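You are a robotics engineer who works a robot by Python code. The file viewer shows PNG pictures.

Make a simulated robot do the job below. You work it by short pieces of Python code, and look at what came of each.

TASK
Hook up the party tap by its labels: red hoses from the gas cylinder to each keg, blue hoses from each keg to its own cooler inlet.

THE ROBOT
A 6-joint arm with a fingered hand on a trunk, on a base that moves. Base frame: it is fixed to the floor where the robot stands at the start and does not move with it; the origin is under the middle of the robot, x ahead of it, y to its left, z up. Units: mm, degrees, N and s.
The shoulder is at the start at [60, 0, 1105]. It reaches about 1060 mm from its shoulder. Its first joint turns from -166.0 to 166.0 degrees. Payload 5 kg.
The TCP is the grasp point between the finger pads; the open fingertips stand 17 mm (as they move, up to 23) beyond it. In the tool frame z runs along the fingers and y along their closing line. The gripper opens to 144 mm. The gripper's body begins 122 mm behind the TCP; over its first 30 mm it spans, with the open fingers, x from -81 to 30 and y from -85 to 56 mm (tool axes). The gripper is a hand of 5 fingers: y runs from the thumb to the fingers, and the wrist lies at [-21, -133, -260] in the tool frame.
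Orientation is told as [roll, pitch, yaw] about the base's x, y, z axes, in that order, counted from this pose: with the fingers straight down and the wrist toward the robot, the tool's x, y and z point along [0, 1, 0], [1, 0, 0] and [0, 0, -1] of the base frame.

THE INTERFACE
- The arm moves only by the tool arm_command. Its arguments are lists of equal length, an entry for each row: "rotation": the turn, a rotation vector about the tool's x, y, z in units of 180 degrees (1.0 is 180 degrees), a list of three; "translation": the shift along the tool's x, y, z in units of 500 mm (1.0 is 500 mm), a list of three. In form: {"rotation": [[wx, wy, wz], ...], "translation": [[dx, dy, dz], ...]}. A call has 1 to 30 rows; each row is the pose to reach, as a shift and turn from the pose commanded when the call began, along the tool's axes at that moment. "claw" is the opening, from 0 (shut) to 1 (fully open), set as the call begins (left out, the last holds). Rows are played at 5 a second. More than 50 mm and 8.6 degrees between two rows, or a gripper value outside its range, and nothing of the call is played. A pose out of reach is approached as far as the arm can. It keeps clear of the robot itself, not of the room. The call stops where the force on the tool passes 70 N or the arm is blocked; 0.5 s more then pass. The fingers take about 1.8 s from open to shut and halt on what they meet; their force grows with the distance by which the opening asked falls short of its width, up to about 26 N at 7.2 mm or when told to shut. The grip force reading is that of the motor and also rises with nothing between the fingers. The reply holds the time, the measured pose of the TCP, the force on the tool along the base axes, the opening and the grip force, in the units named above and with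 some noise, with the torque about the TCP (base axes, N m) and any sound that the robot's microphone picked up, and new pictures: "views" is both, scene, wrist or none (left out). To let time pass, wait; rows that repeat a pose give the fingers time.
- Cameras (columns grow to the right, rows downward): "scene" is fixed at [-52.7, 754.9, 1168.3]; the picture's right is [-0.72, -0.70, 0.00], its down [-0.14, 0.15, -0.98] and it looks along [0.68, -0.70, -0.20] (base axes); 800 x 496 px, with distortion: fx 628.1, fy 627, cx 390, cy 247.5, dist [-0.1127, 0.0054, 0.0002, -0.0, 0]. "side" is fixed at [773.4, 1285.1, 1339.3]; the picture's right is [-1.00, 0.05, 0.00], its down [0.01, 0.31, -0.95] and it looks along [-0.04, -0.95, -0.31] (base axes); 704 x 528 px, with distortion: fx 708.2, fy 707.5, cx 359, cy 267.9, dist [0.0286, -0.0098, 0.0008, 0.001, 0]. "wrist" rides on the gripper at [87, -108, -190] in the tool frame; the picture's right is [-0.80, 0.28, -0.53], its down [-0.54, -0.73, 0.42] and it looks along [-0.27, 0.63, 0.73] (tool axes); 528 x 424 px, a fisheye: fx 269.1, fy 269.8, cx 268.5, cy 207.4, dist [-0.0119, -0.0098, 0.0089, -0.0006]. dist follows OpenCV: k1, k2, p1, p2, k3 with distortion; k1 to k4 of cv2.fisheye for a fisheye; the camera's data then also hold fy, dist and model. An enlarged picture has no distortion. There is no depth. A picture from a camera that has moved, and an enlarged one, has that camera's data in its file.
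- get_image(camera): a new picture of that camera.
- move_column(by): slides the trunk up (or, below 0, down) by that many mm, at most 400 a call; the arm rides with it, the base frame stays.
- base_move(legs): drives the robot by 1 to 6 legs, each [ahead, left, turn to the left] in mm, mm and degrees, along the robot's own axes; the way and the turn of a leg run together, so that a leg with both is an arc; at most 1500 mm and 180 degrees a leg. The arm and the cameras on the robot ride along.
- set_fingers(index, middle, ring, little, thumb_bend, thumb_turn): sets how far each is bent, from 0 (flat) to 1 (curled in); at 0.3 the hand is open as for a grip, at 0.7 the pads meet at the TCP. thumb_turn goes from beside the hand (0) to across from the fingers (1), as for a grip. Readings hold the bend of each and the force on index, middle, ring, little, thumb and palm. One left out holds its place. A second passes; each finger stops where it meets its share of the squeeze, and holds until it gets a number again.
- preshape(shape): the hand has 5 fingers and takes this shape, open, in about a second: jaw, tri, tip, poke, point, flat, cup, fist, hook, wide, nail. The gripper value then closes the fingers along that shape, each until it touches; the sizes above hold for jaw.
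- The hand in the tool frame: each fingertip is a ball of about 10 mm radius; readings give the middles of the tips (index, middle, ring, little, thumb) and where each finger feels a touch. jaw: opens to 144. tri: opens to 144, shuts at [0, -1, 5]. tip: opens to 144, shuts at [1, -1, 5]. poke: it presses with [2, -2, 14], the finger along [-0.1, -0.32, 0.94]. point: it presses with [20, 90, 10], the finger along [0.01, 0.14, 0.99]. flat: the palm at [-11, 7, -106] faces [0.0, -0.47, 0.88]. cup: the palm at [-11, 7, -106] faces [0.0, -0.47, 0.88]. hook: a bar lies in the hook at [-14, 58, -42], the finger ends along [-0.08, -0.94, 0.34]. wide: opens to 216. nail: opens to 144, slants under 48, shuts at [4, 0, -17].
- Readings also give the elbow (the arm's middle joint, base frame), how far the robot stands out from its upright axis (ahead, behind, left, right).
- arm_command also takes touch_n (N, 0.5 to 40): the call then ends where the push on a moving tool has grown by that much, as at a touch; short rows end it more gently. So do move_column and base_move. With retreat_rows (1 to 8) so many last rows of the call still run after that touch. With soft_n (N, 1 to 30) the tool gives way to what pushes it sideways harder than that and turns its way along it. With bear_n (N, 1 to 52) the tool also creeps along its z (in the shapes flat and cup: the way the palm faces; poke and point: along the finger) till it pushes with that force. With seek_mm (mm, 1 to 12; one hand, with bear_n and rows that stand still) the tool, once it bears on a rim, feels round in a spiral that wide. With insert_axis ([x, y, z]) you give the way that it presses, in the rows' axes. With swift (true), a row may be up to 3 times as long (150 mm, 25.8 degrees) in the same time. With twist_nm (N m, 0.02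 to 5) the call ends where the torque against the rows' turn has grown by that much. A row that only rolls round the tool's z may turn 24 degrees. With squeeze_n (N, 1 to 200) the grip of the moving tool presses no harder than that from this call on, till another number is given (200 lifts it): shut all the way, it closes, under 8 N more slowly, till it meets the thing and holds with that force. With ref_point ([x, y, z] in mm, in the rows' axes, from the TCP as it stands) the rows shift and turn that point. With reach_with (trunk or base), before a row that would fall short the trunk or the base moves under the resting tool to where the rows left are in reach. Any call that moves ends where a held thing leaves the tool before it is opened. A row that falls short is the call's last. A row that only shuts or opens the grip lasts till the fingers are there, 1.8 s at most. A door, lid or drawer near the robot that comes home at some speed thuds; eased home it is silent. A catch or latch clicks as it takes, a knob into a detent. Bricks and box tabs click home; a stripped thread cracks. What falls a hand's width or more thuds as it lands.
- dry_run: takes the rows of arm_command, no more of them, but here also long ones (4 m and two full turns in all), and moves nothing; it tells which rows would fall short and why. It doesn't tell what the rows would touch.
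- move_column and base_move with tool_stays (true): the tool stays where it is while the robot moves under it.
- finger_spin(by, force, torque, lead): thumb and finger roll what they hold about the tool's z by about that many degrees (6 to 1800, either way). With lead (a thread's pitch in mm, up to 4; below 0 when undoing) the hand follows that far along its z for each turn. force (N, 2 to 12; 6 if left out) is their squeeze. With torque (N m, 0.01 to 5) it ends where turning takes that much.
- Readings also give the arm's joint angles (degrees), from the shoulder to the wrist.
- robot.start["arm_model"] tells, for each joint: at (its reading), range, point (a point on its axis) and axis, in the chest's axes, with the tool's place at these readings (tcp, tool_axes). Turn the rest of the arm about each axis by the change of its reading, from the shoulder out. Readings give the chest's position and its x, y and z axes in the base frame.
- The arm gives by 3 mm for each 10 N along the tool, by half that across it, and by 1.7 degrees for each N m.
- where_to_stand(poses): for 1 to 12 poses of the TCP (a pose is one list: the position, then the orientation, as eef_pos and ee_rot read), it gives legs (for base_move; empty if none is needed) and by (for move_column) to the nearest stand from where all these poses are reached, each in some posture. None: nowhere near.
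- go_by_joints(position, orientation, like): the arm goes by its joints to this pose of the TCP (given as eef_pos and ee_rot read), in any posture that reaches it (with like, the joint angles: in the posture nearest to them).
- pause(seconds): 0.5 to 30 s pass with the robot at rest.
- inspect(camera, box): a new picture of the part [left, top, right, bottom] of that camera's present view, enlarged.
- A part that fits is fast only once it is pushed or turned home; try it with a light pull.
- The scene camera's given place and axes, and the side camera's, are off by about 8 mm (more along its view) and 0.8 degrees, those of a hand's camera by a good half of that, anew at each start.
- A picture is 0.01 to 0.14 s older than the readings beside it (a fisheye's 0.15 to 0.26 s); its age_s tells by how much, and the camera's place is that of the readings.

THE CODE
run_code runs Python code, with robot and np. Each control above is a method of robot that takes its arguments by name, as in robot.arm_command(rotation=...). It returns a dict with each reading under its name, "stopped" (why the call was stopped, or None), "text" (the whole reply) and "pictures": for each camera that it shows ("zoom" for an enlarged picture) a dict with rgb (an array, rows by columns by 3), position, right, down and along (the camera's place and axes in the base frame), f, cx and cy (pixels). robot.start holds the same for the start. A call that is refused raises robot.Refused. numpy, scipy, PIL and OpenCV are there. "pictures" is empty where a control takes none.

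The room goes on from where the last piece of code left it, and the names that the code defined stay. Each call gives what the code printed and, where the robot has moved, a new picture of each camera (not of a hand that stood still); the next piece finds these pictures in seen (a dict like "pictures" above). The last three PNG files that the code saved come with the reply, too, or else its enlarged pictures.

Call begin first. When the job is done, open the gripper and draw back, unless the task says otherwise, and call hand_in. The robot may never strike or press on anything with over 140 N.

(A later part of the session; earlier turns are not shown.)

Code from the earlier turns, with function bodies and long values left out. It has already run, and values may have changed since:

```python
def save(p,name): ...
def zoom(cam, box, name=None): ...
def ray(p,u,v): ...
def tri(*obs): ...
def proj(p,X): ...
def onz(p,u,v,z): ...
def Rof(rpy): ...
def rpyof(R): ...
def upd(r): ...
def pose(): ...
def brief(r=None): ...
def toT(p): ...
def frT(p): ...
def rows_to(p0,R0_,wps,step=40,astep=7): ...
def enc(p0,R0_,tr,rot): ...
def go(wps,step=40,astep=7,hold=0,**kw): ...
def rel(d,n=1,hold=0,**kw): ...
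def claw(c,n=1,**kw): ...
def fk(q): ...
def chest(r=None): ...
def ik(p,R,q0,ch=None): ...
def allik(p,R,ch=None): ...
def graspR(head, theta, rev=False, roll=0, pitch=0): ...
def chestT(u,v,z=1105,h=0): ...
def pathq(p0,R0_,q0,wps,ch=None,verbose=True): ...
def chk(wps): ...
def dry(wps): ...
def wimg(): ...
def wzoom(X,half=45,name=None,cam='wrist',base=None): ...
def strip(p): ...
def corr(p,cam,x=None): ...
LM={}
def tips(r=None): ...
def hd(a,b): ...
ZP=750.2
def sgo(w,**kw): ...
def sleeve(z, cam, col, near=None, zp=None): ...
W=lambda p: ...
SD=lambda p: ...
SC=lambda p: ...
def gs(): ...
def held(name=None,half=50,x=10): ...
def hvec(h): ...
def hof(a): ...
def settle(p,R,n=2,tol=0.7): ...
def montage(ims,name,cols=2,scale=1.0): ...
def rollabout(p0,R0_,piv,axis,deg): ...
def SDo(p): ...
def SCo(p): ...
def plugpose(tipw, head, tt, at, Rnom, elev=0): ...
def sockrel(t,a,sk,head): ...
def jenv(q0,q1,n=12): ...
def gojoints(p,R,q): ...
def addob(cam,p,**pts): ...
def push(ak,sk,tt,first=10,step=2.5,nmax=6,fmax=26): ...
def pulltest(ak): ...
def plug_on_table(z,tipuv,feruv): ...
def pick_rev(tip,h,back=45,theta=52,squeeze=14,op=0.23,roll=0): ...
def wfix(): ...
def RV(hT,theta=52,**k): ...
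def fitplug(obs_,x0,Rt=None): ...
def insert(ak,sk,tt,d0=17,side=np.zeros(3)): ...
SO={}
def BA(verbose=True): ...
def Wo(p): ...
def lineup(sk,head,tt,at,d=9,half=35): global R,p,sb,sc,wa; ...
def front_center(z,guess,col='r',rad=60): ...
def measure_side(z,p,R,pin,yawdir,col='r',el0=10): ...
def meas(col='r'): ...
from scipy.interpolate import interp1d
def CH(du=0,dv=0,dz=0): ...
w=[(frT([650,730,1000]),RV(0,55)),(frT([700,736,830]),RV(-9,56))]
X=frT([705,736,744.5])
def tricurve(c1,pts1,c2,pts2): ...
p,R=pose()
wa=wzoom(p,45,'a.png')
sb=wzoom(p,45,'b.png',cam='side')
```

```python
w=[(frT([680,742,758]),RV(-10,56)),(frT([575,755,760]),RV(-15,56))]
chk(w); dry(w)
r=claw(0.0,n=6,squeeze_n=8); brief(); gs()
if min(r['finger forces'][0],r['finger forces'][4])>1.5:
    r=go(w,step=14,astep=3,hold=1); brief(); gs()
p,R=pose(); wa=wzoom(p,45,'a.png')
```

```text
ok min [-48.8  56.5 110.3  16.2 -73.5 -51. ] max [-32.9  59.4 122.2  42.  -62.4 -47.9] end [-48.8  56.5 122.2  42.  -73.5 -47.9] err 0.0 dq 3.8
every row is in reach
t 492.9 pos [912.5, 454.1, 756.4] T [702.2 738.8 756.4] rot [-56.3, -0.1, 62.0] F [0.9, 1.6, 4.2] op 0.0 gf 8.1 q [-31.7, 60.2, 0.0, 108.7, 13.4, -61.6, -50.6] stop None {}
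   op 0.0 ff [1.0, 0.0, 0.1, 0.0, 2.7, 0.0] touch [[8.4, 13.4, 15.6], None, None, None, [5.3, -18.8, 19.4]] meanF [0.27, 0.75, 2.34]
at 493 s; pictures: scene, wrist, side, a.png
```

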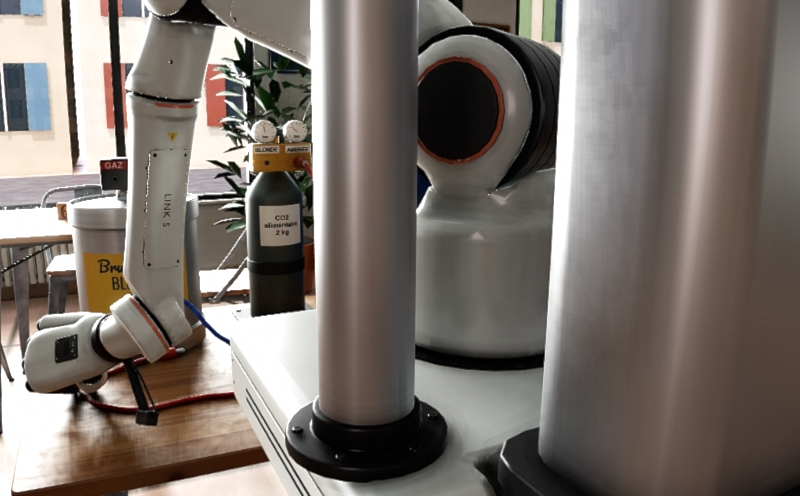

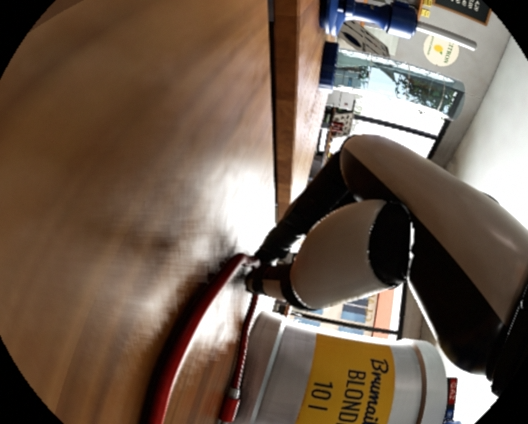

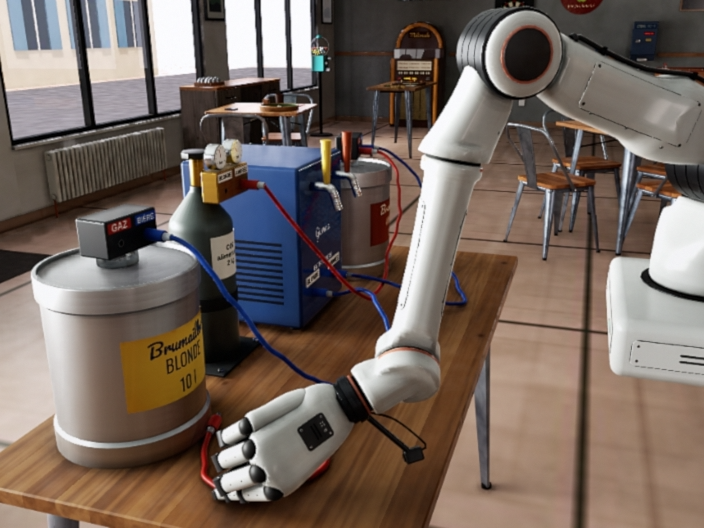

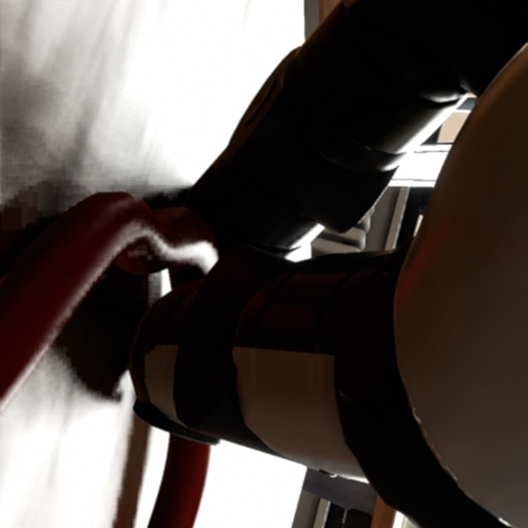

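```python
r=rel([0,0,3],n=1,hold=2); brief(); gs(); print(r['fingertips'])
if min(r['finger forces'][0],r['finger forces'][4])>1.5:
    r=go(w,step=14,astep=3,hold=1); brief(); gs()
p,R=pose(); wa=wzoom(p,45,'a.png')
```

```text
t 494.0 pos [910.0, 454.4, 756.5] T [699.7 738.2 756.5] rot [-55.9, -0.1, 61.9] F [-0.3, -0.3, -0.3] op 0.0 gf 3.4 q [-31.6, 59.7, 0.0, 109.1, 13.3, -61.3, -50.6] stop None {}
   op 0.0 ff [0.1, 0.0, 0.1, 0.0, 0.1, 0.0] touch None meanF [0.31, 0.25, 0.02]
[[1.4, 10.3, 6.2], [-12.1, -4.7, -79.3], [-36.5, -7.8, -89.1], [-52.3, -8.4, -96.0], [-0.3, -14.6, 6.1]]
at 494 s; pictures: scene, wrist, side, a.png
```

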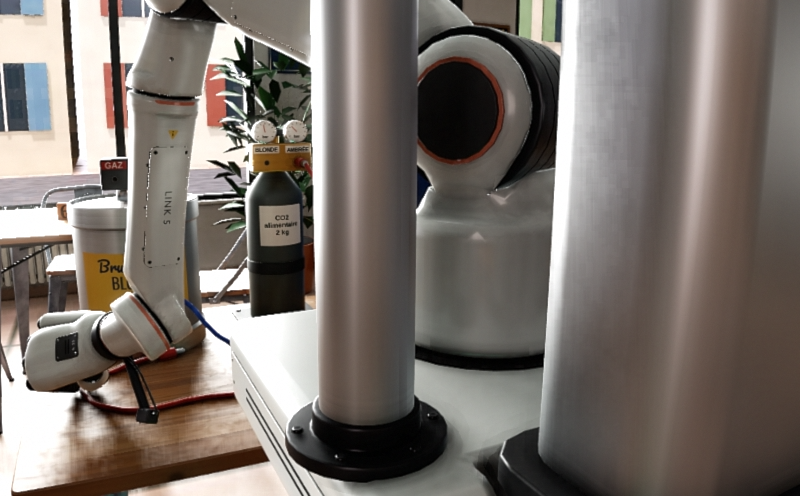

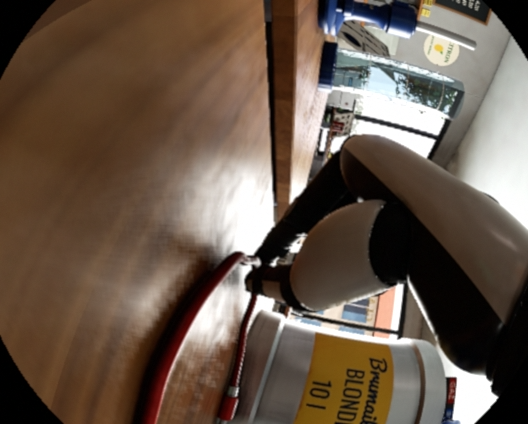

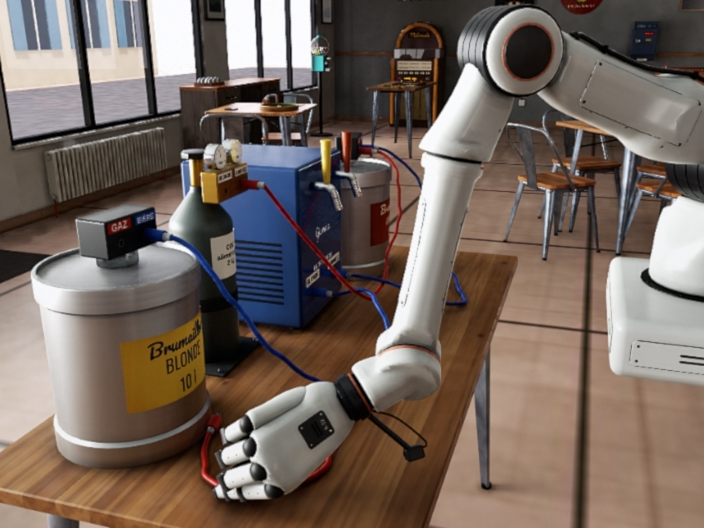

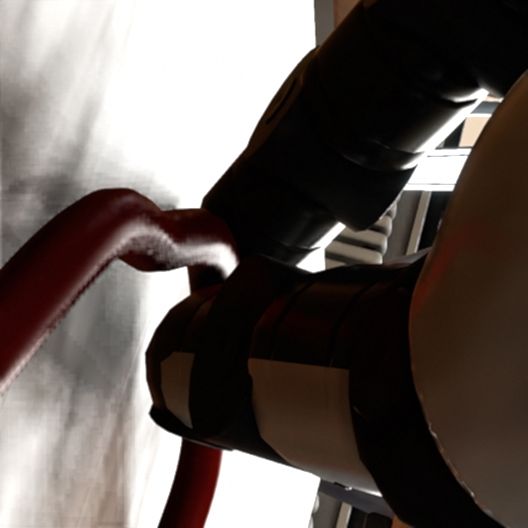

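```python
r=claw(0.0,n=2,squeeze_n=10); brief(); print(r['fingertips'][0],r['fingertips'][4])
r=go([(frT([676,742,756.5]),RV(-9,56))],step=10,hold=1); brief(); gs(); print(r['fingertips'][0],r['fingertips'][4])
p,R=pose(); wa=wzoom(p,45,'a.png'); sb=zoom('side',[170,400,330,520],'b.png')
```

```text
t 494.7 pos [910.2, 454.3, 756.6] T [699.9 738.2 756.6] rot [-55.9, -0.1, 61.9] F [0.1, 0.2, -0.3] op 0.0 gf 4.6 q [-31.6, 59.7, 0.0, 109.1, 13.4, -61.3, -50.6] stop None {}
[0.7, 12.2, 7.3] [0.1, -11.3, 6.2]
t 495.9 pos [889.2, 466.0, 756.4] T [676.2 742.  756.4] rot [-56.1, 0.0, 61.2] F [0.5, 1.2, 0.2] op 0.0 gf 4.7 q [-34.2, 59.0, 0.0, 112.1, 18.0, -64.1, -50.7] stop None {}
   op 0.0 ff [0.0, 0.0, 0.0, 0.0, 0.0, 0.0] touch None meanF None
[0.7, 12.2, 7.3] [0.1, -11.3, 6.2]
at 496 s; pictures: scene, wrist, side, a.png, b.png
```

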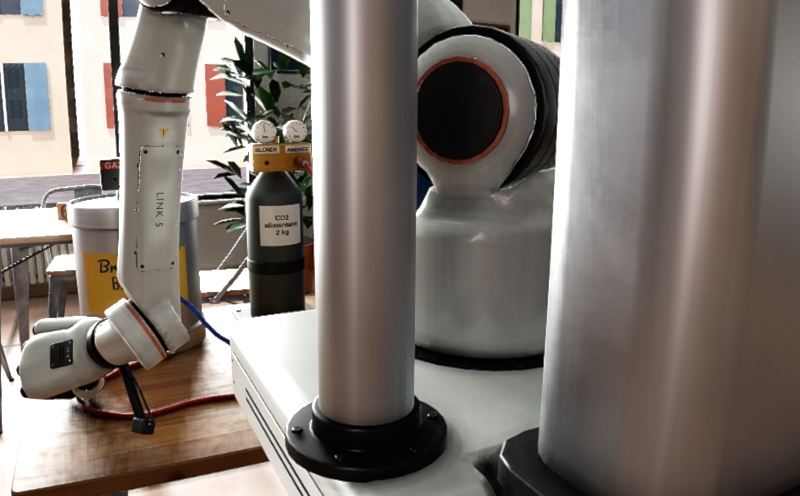

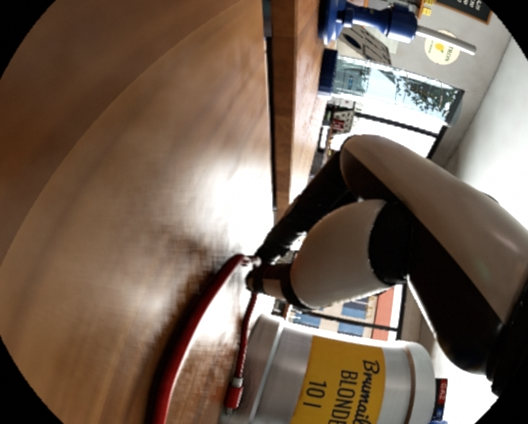

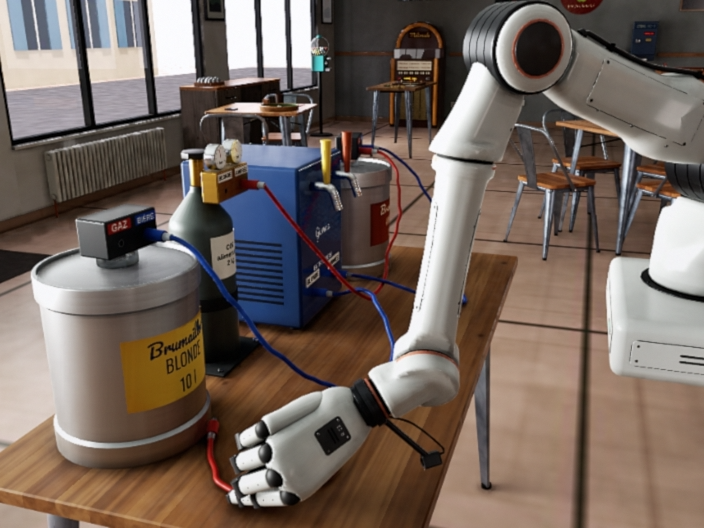

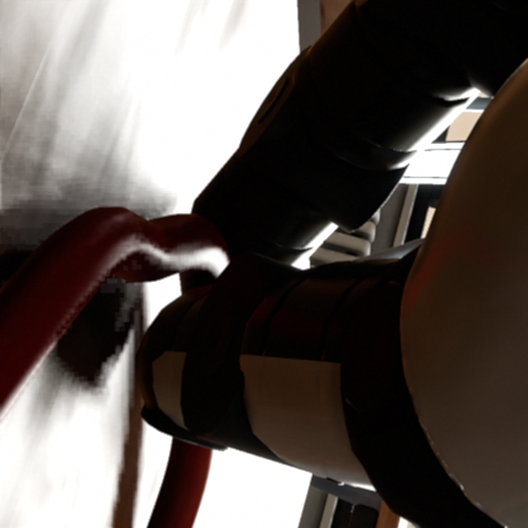

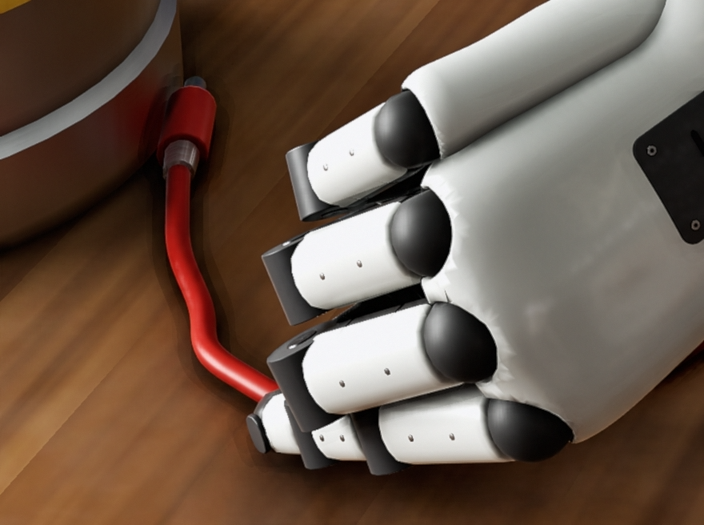

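```python
w=[(frT([565,740,757.5]),RV(0,56))]
r=sgo(w,step=10,astep=3,hold=1); gs()
p,R=pose(); sb=zoom('side',[170,380,370,528],'b.png')
```

```text
ok min [-38.1  56.5 115.1  17.6 -79.7 -49.5] max [-34.6  58.3 127.3  18.4 -67.  -45.5] end [-38.1  56.5 127.3  18.4 -79.7 -45.5] err 0.0 dq 2.6
every row is in reach
t 499.0 pos [785.4, 502.8, 757.1] T [566.1 741.1 757.1] rot [-55.9, -0.1, 70.0] F [-0.3, 0.1, 0.2] op 0.0 gf 4.4 q [-38.2, 56.5, 0.0, 127.0, 18.2, -79.2, -45.5] stop None {}
   op 0.0 ff [0.0, 0.1, 0.1, 0.0, 0.1, 0.0] touch None meanF None
at 499 s; pictures: scene, wrist, side, b.png
```

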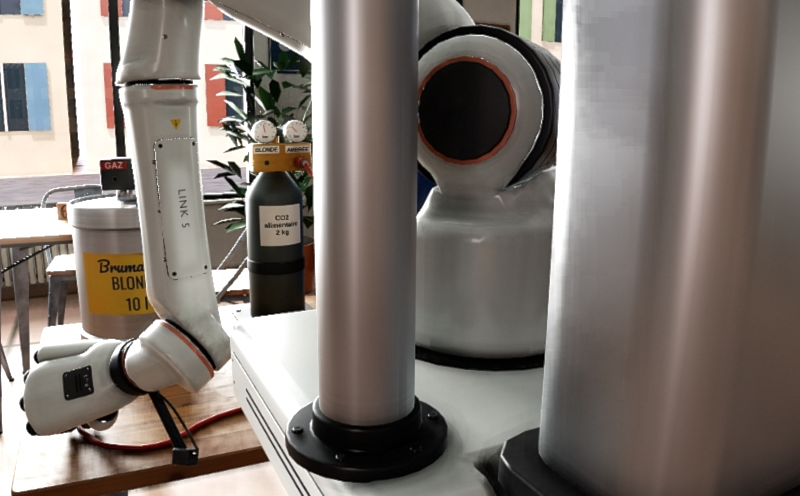

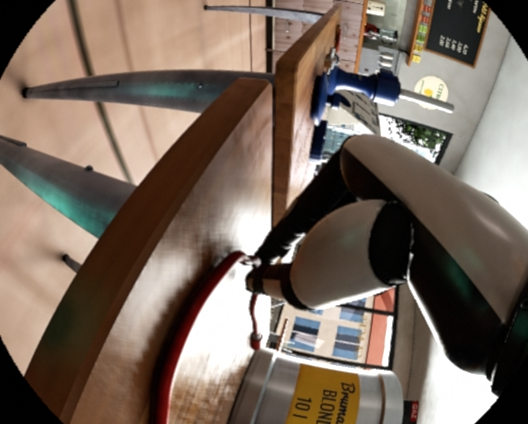

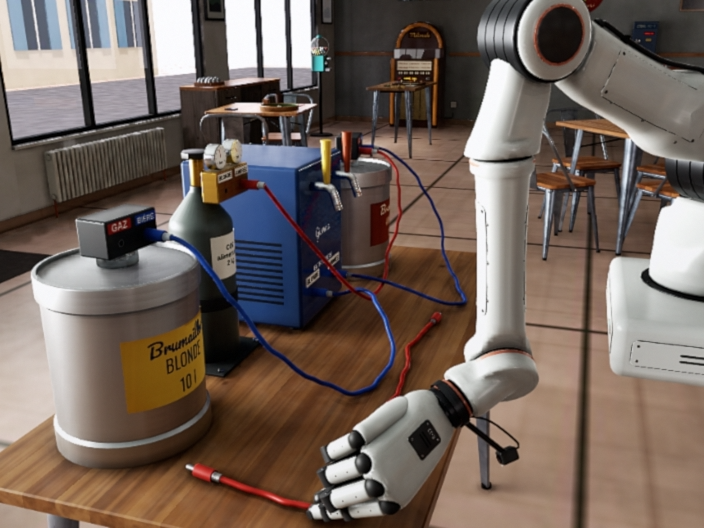

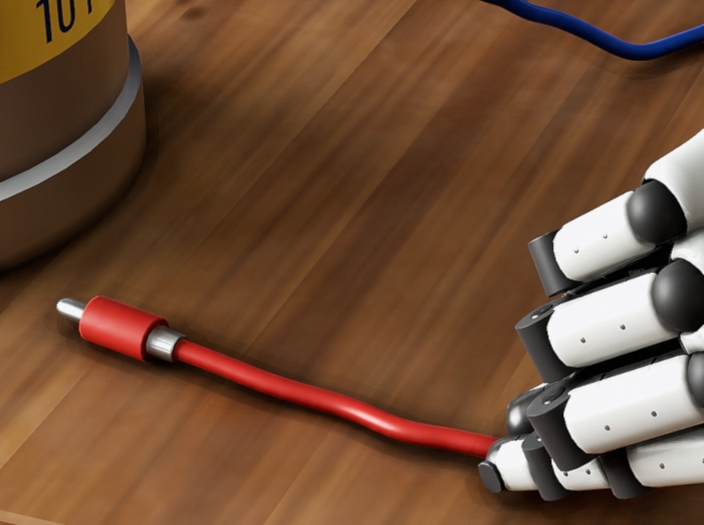

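```python
tA=onz(SD(sb),57,304,ZP); fA=onz(SD(sb),176,348,ZP); print(toT(tA),toT(fA),hof(tA-fA)+20)
r=claw(0.23,n=4)
hA=hof(tA-fA); g=tA-hvec(hA)*60; g[2]=830
w=[(frT([570,740,820]),RV(0,56)),(g,graspR(hA,56,True))]
r=sgo(w,step=30,astep=5,hold=2)
X=(tA+fA)/2; wa=wzoom(X,45,'a.png'); sb=wzoom(X,35,'b.png',cam='side'); sc=wzoom(X,45,'c.png',cam='scene')
```

```text
[783.8 707.  750.2] [723.5 719.8 750.2] -11.976717212183548
 ok min [-37.8  45.2 113.   13.  -77.9 -53.4] max [-29.9  53.8 132.8  17.3 -53.3 -45.8] end [-29.9  49.2 113.   13.3 -53.3 -53.4] err 0.0 dq 2.9
every row is in reach
t 502.9 pos [926.6, 427.4, 830.4] T [724.5 718.5 830.4] rot [-56.2, 0.1, 58.0] F [-0.6, 0.4, 0.1] op 34.9 gf 0.0 q [-30.2, 49.0, 0.0, 113.1, 13.8, -53.4, -53.8] stop None {}
at 503 s; pictures: scene, wrist, side, a.png, b.png, c.png
```

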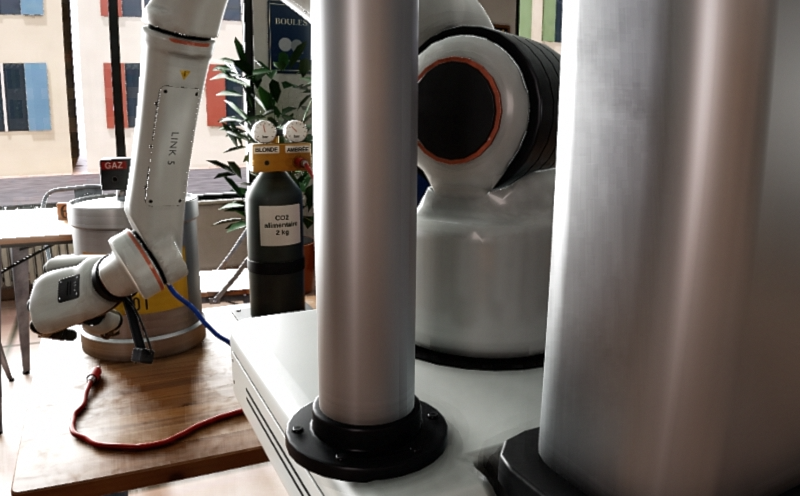

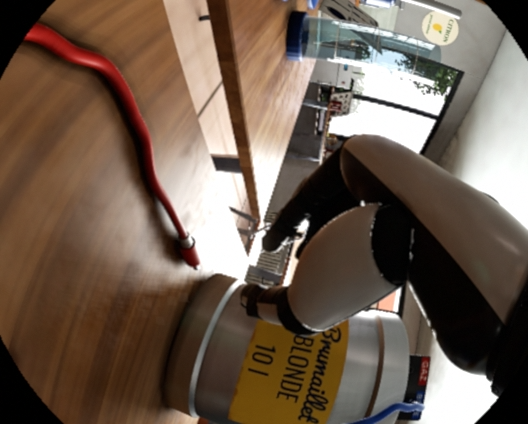

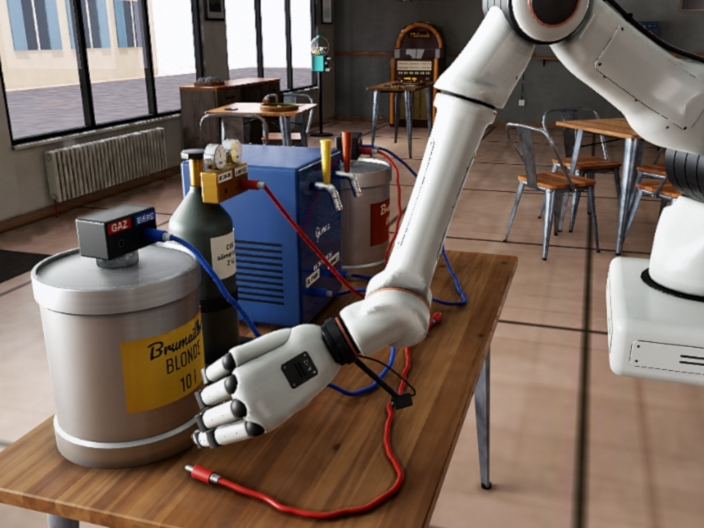

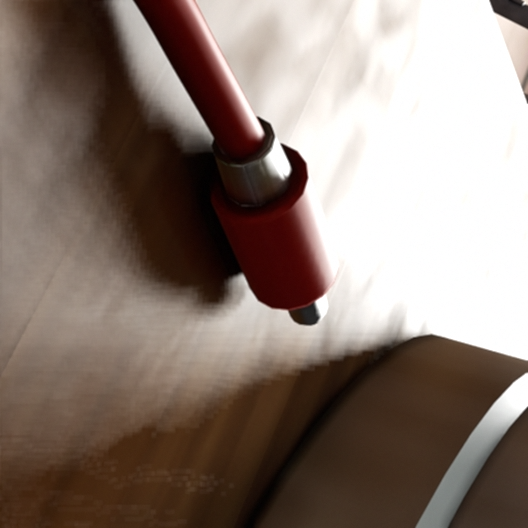

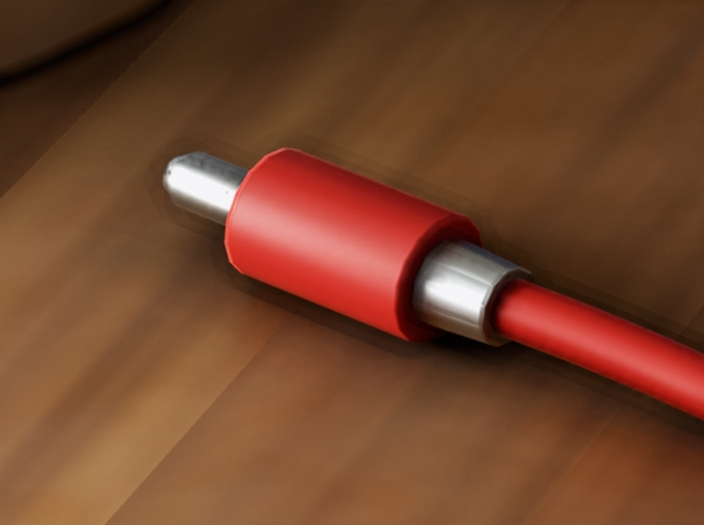

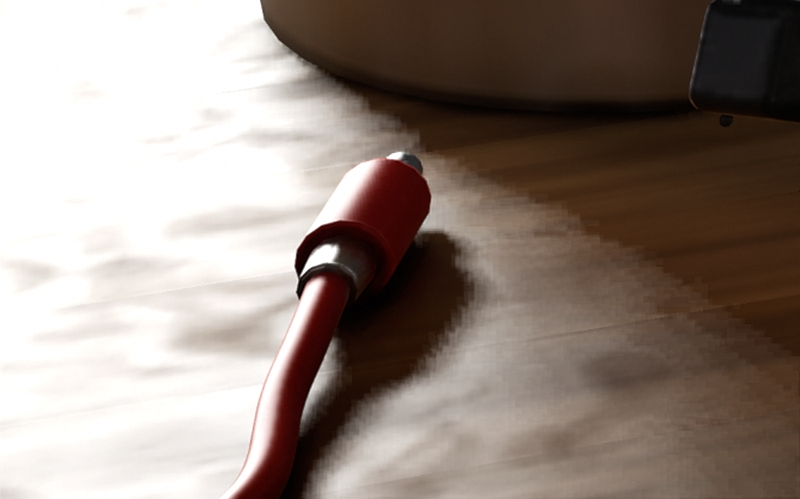

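```python
ob=[(SD(sb),168,175,0),(SD(sb),441,278,50),(SD(sb),508,307,62),(SC(sc),326,290,62),(SC(sc),342,264,50)]
t,a,e=fitplug(ob,np.r_[tA,hA,0]); print(toT(t),hof(a)+20,np.degrees(np.arcsin(a[2])),e)
for s,uv in ((62,(243,140)),(50,(260,180)),(18,(295,272))): print(s,toT(onz(W(wa),*uv,ZP)),toT(t-a*s))
off=np.mean([t-a*s-onz(W(wa),*uv,ZP) for s,uv in ((62,(243,140)),(50,(260,180)))],0); print('off',toT(off))
lf=hvec(hof(a)+90); tip=t-lf*(off@lf); h=hof(a)
r=pick_rev(tip,h,back=43,theta=56,op=0.21)
p,R=pose(); wa=wzoom(p,45,'a.png'); sb=wzoom(p,35,'b.png',cam='side')
```

```text
[782.3 710.4 750.4] -12.637367573780537 0.36122779313086467 0.38536947323643744
62 [721.4 724.4 750.2] [721.8 724.  750. ]
50 [733.9 721.7 750.2] [733.5 721.4 750. ]
18 [764.9 714.  750.2] [764.7 714.4 750.2]
off [ 0.  -0.3 -0.2]
 ok min [-29.7  52.  105.4  13.7 -56.4 -53.5] max [-29.4  59.3 110.7  14.5 -54.  -52.7] end [-29.4  59.3 105.4  14.5 -56.4 -52.7] err 0.0 dq 2.9
every row is in reach
t 504.4 pos [941.4, 424.9, 768.2] T [739.3 721.3 768.2] rot [-56.2, 0.2, 57.5] F [-0.6, -0.2, -0.5] op 32.3 gf 0.1 q [-29.7, 59.4, 0.0, 105.4, 14.7, -56.5, -52.9] stop None {}
t 507.7 pos [941.9, 423.3, 753.2] T [740.3 719.9 753.2] rot [-55.7, -0.1, 57.0] F [-0.8, -0.3, 2.0] op 32.6 gf 0.0 q [-29.6, 61.6, 0.0, 103.5, 15.1, -56.6, -52.6] stop stopped in row 10: the force on the tool changed by as much as was asked; the commanded pose now lies on the row's line, as far along as the tool got {}
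   op 32.6 ff [0.8, 0.1, 0.1, 0.1, 0.9, 0.1] touch [[3.8, 27.7, 17.3], None, None, None, [3.9, -31.5, 17.8]] meanF None
[[750.7 744.3 751.1]
 [738.3 692.5 751. ]]
at 508 s; pictures: scene, wrist, side, a.png, b.png
```

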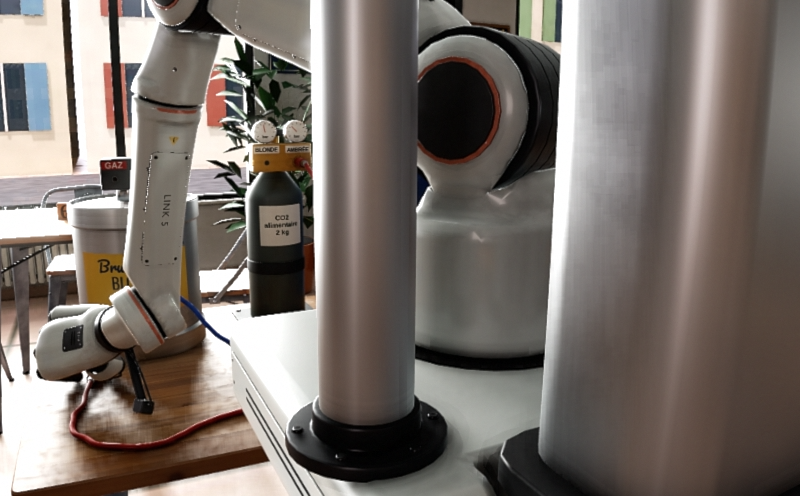

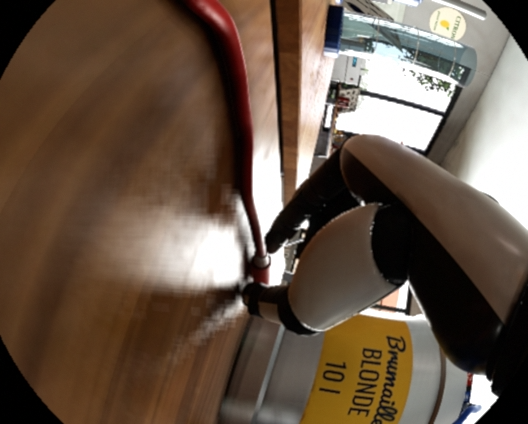

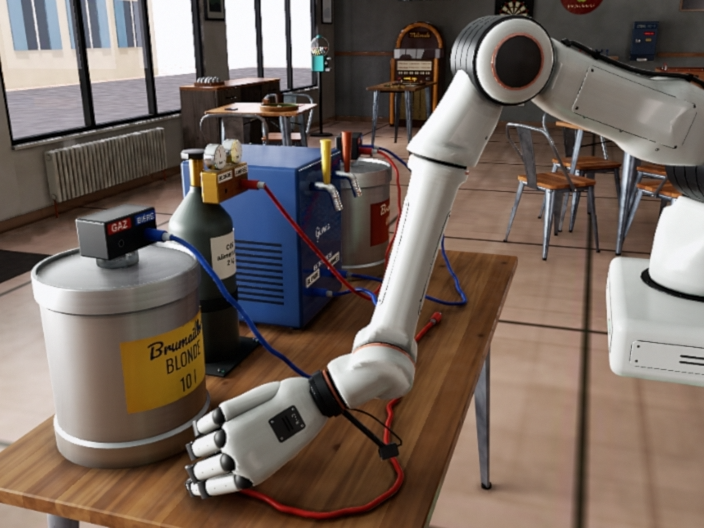

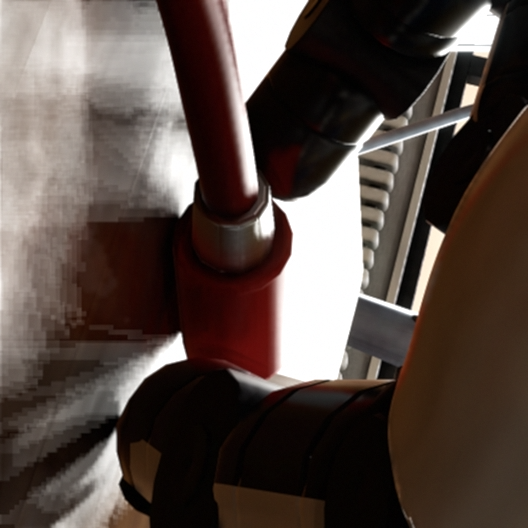

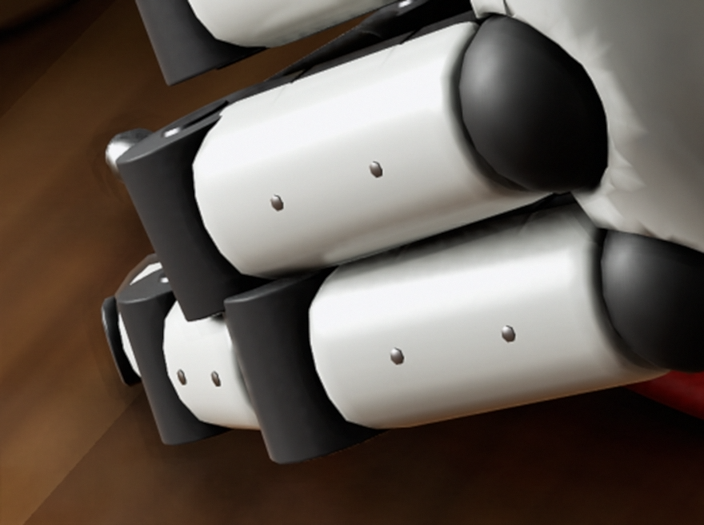

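```python
sk=LM['K1gas'].copy(); head=-27.2; ak=hvec(head)
g=sk-ak*83+[0,0,4]
w=[(frT([715,705,930]),RV(-9,62)),(frT([745,678,1062]),RV(-7,62)),(g,graspR(head,56,True))]
Qs,ok=chk([(pose()[0]+[0,0,25],pose()[1])]+w)
r=claw(0.0,n=7,squeeze_n=200); brief(); gs()
r=rel([0,0,25],n=4,hold=1); gs(); print(r['fingertips'][0],r['fingertips'][4])
tc=r.get('touch')
if ok and tc and tc[0] and tc[4] and (tc[0][0]+tc[4][0])/2<2.2:
    r=go(w,step=20,astep=3,hold=2); brief(); gs()
p,R=pose(); wa=wzoom(p+ak*20,55,'a.png'); sc=wzoom(p+ak*35,40,'c.png',cam='scene'); sb=wzoom(p+ak*35,45,'b.png',cam='side')
for n in ('K1gas',): print(n,proj(SD(sb),LM[n]),proj(SC(sc),LM[n]),proj(Wo(wa),LM[n]))
```

```text
ok min [-29.5  18.4 105.1 -40.6 -56.2 -56.3] max [-17.4  59.6 123.4  14.8 -25.6 -24.7] end [-17.4  24.7 108.3 -40.6 -25.6 -24.7] err 0.0 dq 8.1
t 509.6 pos [941.7, 422.5, 754.2] T [740.4 719.1 754.2] rot [-55.8, -0.2, 57.1] F [1.1, -0.5, 2.9] op 12.8 gf 25.9 q [-29.6, 61.4, 0.0, 103.8, 15.1, -56.9, -52.4] stop None {}
   op 12.8 ff [24.8, 0.1, 0.0, 0.0, 21.9, 0.0] touch [[2.5, 10.3, 7.3], None, None, None, [3.2, -8.4, 4.8]] meanF [0.35, 0.54, 2.55]
   op 13.9 ff [11.0, 0.1, 0.0, 0.0, 10.6, 0.1] touch [[2.6, 9.8, 5.8], None, None, None, [3.7, -7.9, 5.2]] meanF None
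[1.2, 16.8, 5.0] [1.0, -16.1, 4.1]
K1gas [ -171.4 -1405.9] [  605.4 -1412.1] [1393.5  989.3]
at 511 s; pictures: scene, wrist, side, a.png, c.png, b.png
```

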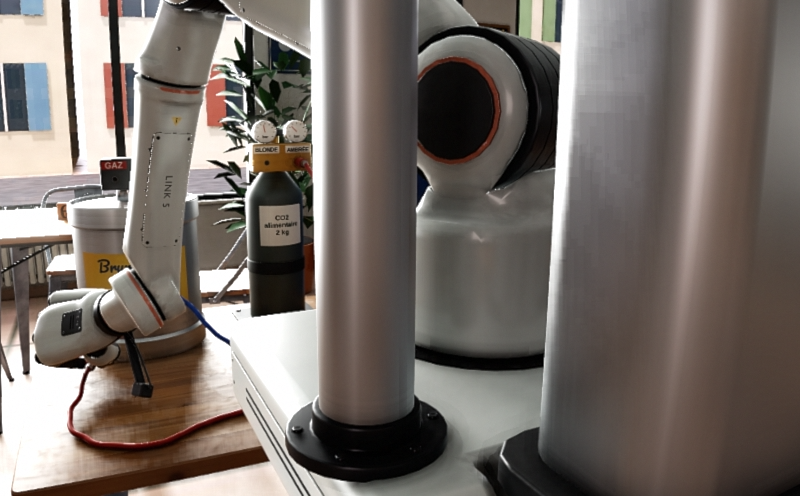

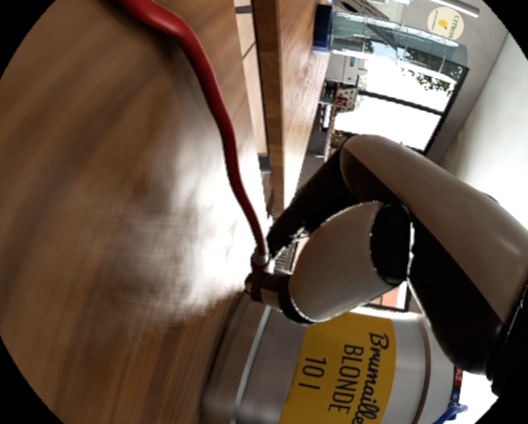

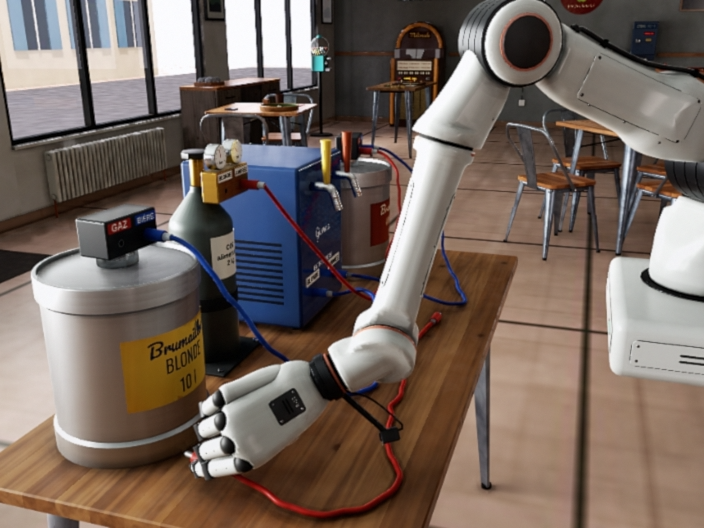

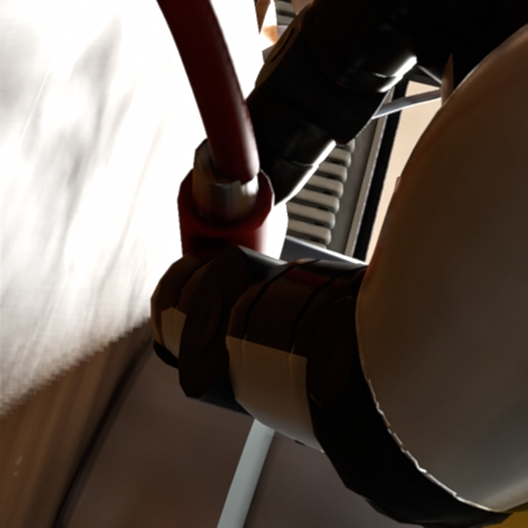

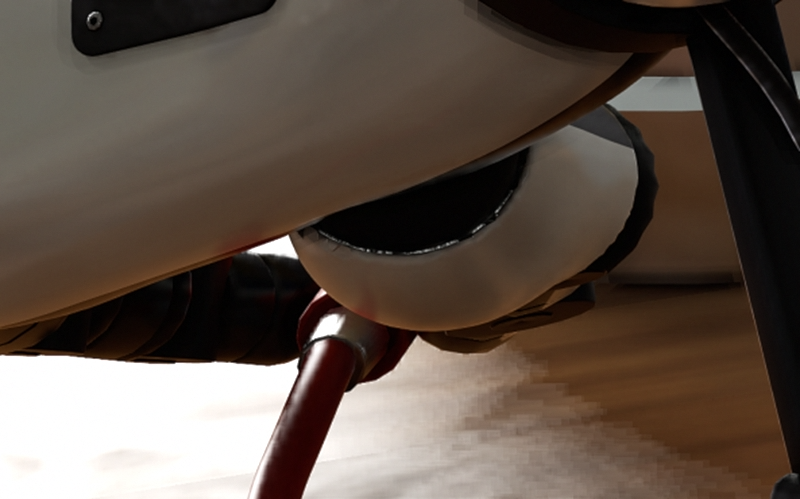

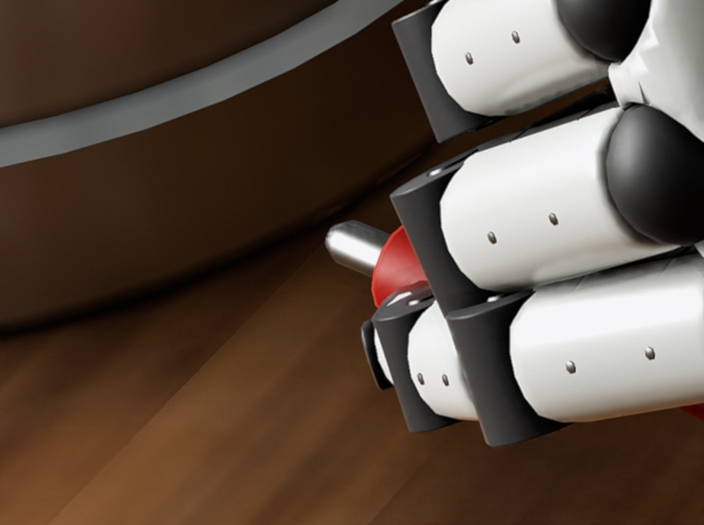

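```python
r=go(w,step=18,astep=3,hold=2); brief(); gs()
p,R=pose(); wa=wzoom(p+ak*20,55,'a.png'); sc=wzoom(p+ak*35,40,'c.png',cam='scene'); sb=wzoom(p+ak*35,45,'b.png',cam='side')
for n in ('K1gas',): print(n,proj(SD(sb),LM[n]),proj(SC(sc),LM[n]),proj(Wo(wa),LM[n]))
```

```text
t 516.4 pos [986.0, 347.7, 1060.4] T [ 807.6  664.  1060.4] rot [-56.3, 0.0, 62.8] F [0.1, 0.3, 0.4] op 12.2 gf 12.1 q [-17.7, 24.8, 0.0, 108.4, -39.1, -25.6, -26.1] stop None {}
   op 12.2 ff [9.5, 0.0, 0.0, 0.0, 9.3, 0.0] touch [[3.4, 9.1, 7.7], None, None, None, [2.7, -7.9, 5.5]] meanF [0.04, -0.15, -0.36]
K1gas [120.2 213.7] [422.5 211.5] [243.8 378. ]
at 516 s; pictures: scene, wrist, side, a.png, c.png, b.png
```

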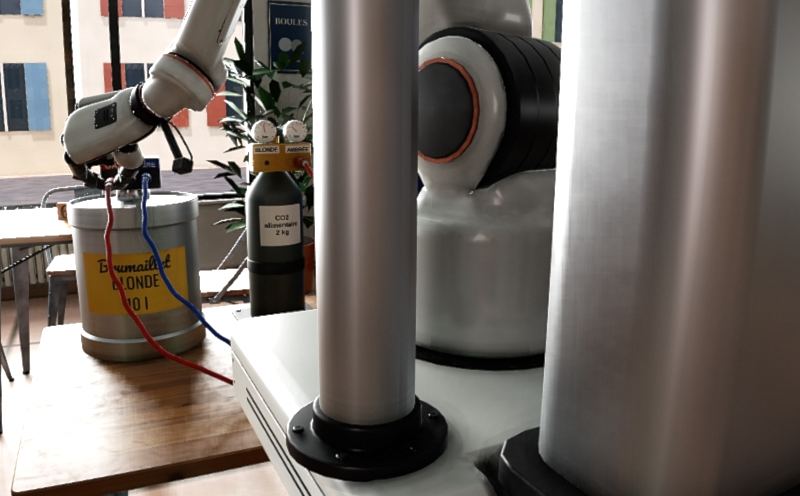

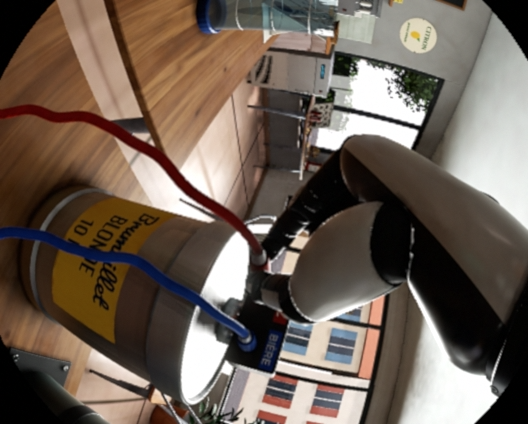

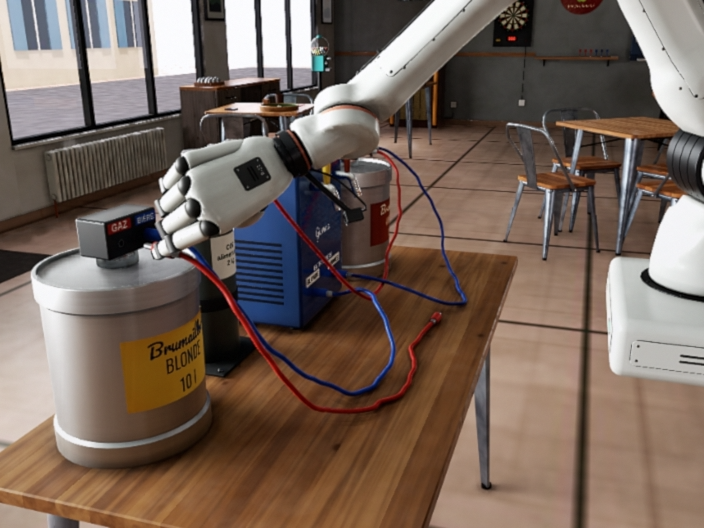

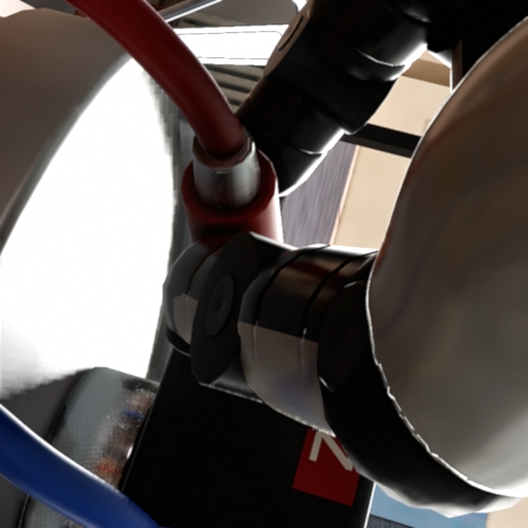

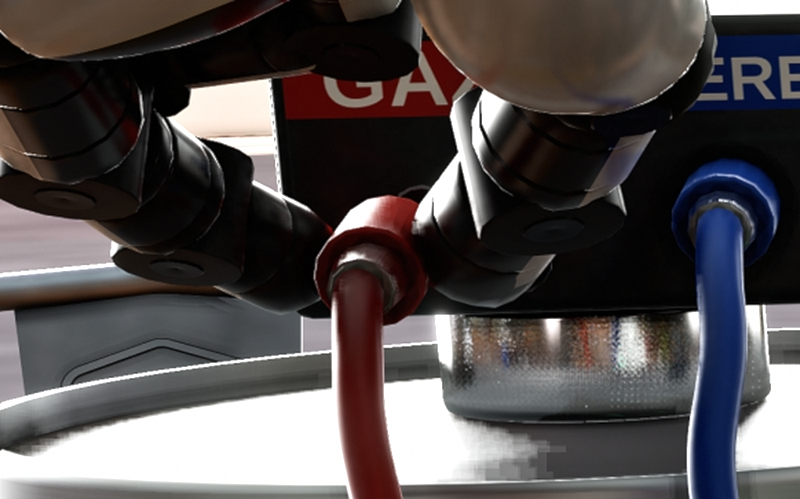

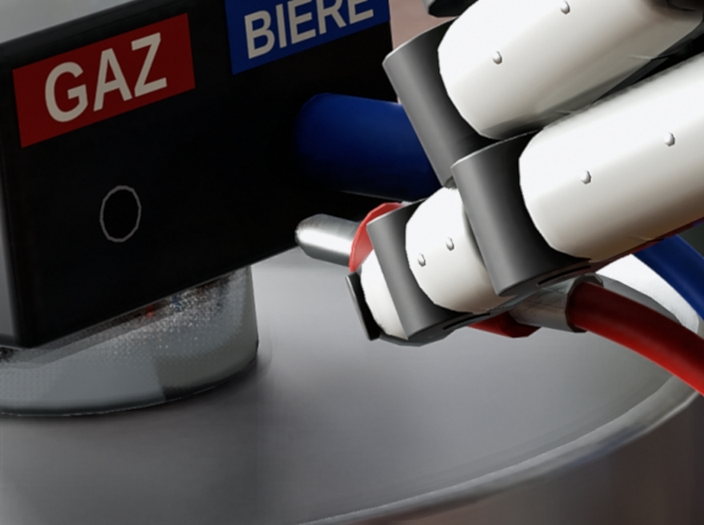

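```python
SO[5]=SO.get(5,np.zeros(3))
ob=[(SD(sb),298,233,0),(SD(sb),378,250,18),(SD(sb),585,303,62),(SC(sc),360,292,62),(SC(sc),369,276,50),(Wo(wa),222,148,62),(Wo(wa),228,192,50)]
t,a,e=fitplug(ob,np.r_[p+ak*40,head,0],R); print(e); sockrel(t,a,sk,head)
tt,at=R.T@(t-p),R.T@a; print(tt,at)
for c,u,v,s in ob: print((u,v),np.round(proj(c,t-a*s)))
if e<1.6 and abs(a[2])<0.25: lineup(sk,head,tt,at)
```

```text
1.075037100025705
tip rel socket: along -40.1 left -0.4 up 1.5 | yaw err -0.9 elev 4.3
[-22.3  -1.1  37.9] [-0.6 -0.   0.8]
(298, 233) [298. 231.]
(378, 250) [379. 251.]
(585, 303) [581. 300.]
(360, 292) [363. 288.]
(369, 276) [371. 275.]
(222, 148) [220. 149.]
(228, 192) [226. 185.]
 ok min [-16.4  26.4  99.7 -65.1 -24.3 -13.8] max [-15.2  28.5 104.3 -51.8 -23.8  -0.2] end [-15.2  28.5  99.7 -65.1 -23.8  -0.2] err 0.0 dq 13.6
every row is in reach
t 517.7 pos [1013.8, 331.6, 1063.0] T [ 839.2  658.3 1063. ] rot [-51.9, -0.1, 63.8] F [-0.4, -0.6, 0.0] op 12.7 gf 11.8 q [-15.2, 28.7, 0.0, 99.3, -65.9, -23.9, 0.7] stop None {}
   op 12.7 ff [9.7, 0.0, 0.0, 0.1, 9.4, 0.0] touch [[4.0, 9.9, 6.6], None, None, None, [1.9, -7.6, 6.3]] meanF [0.16, 0.22, -0.1]
pose err [ 0.1 -0.9 -1.1]
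side  [[148.0, 221.0], [197.0, 228.0], [298.0, 243.0], [479.0, 270.0], [549.0, 280.0]]
scene [[402.0, 221.0], [396.0, 227.0], [385.0, 238.0], [365.0, 259.0], [357.0, 267.0]]
wrist [[259.0, 411.0], [255.0, 387.0], [246.0, 336.0], [228.0, 231.0], [220.0, 185.0]]
at 518 s; pictures: scene, wrist, side, a.png, c.png, b.png
```

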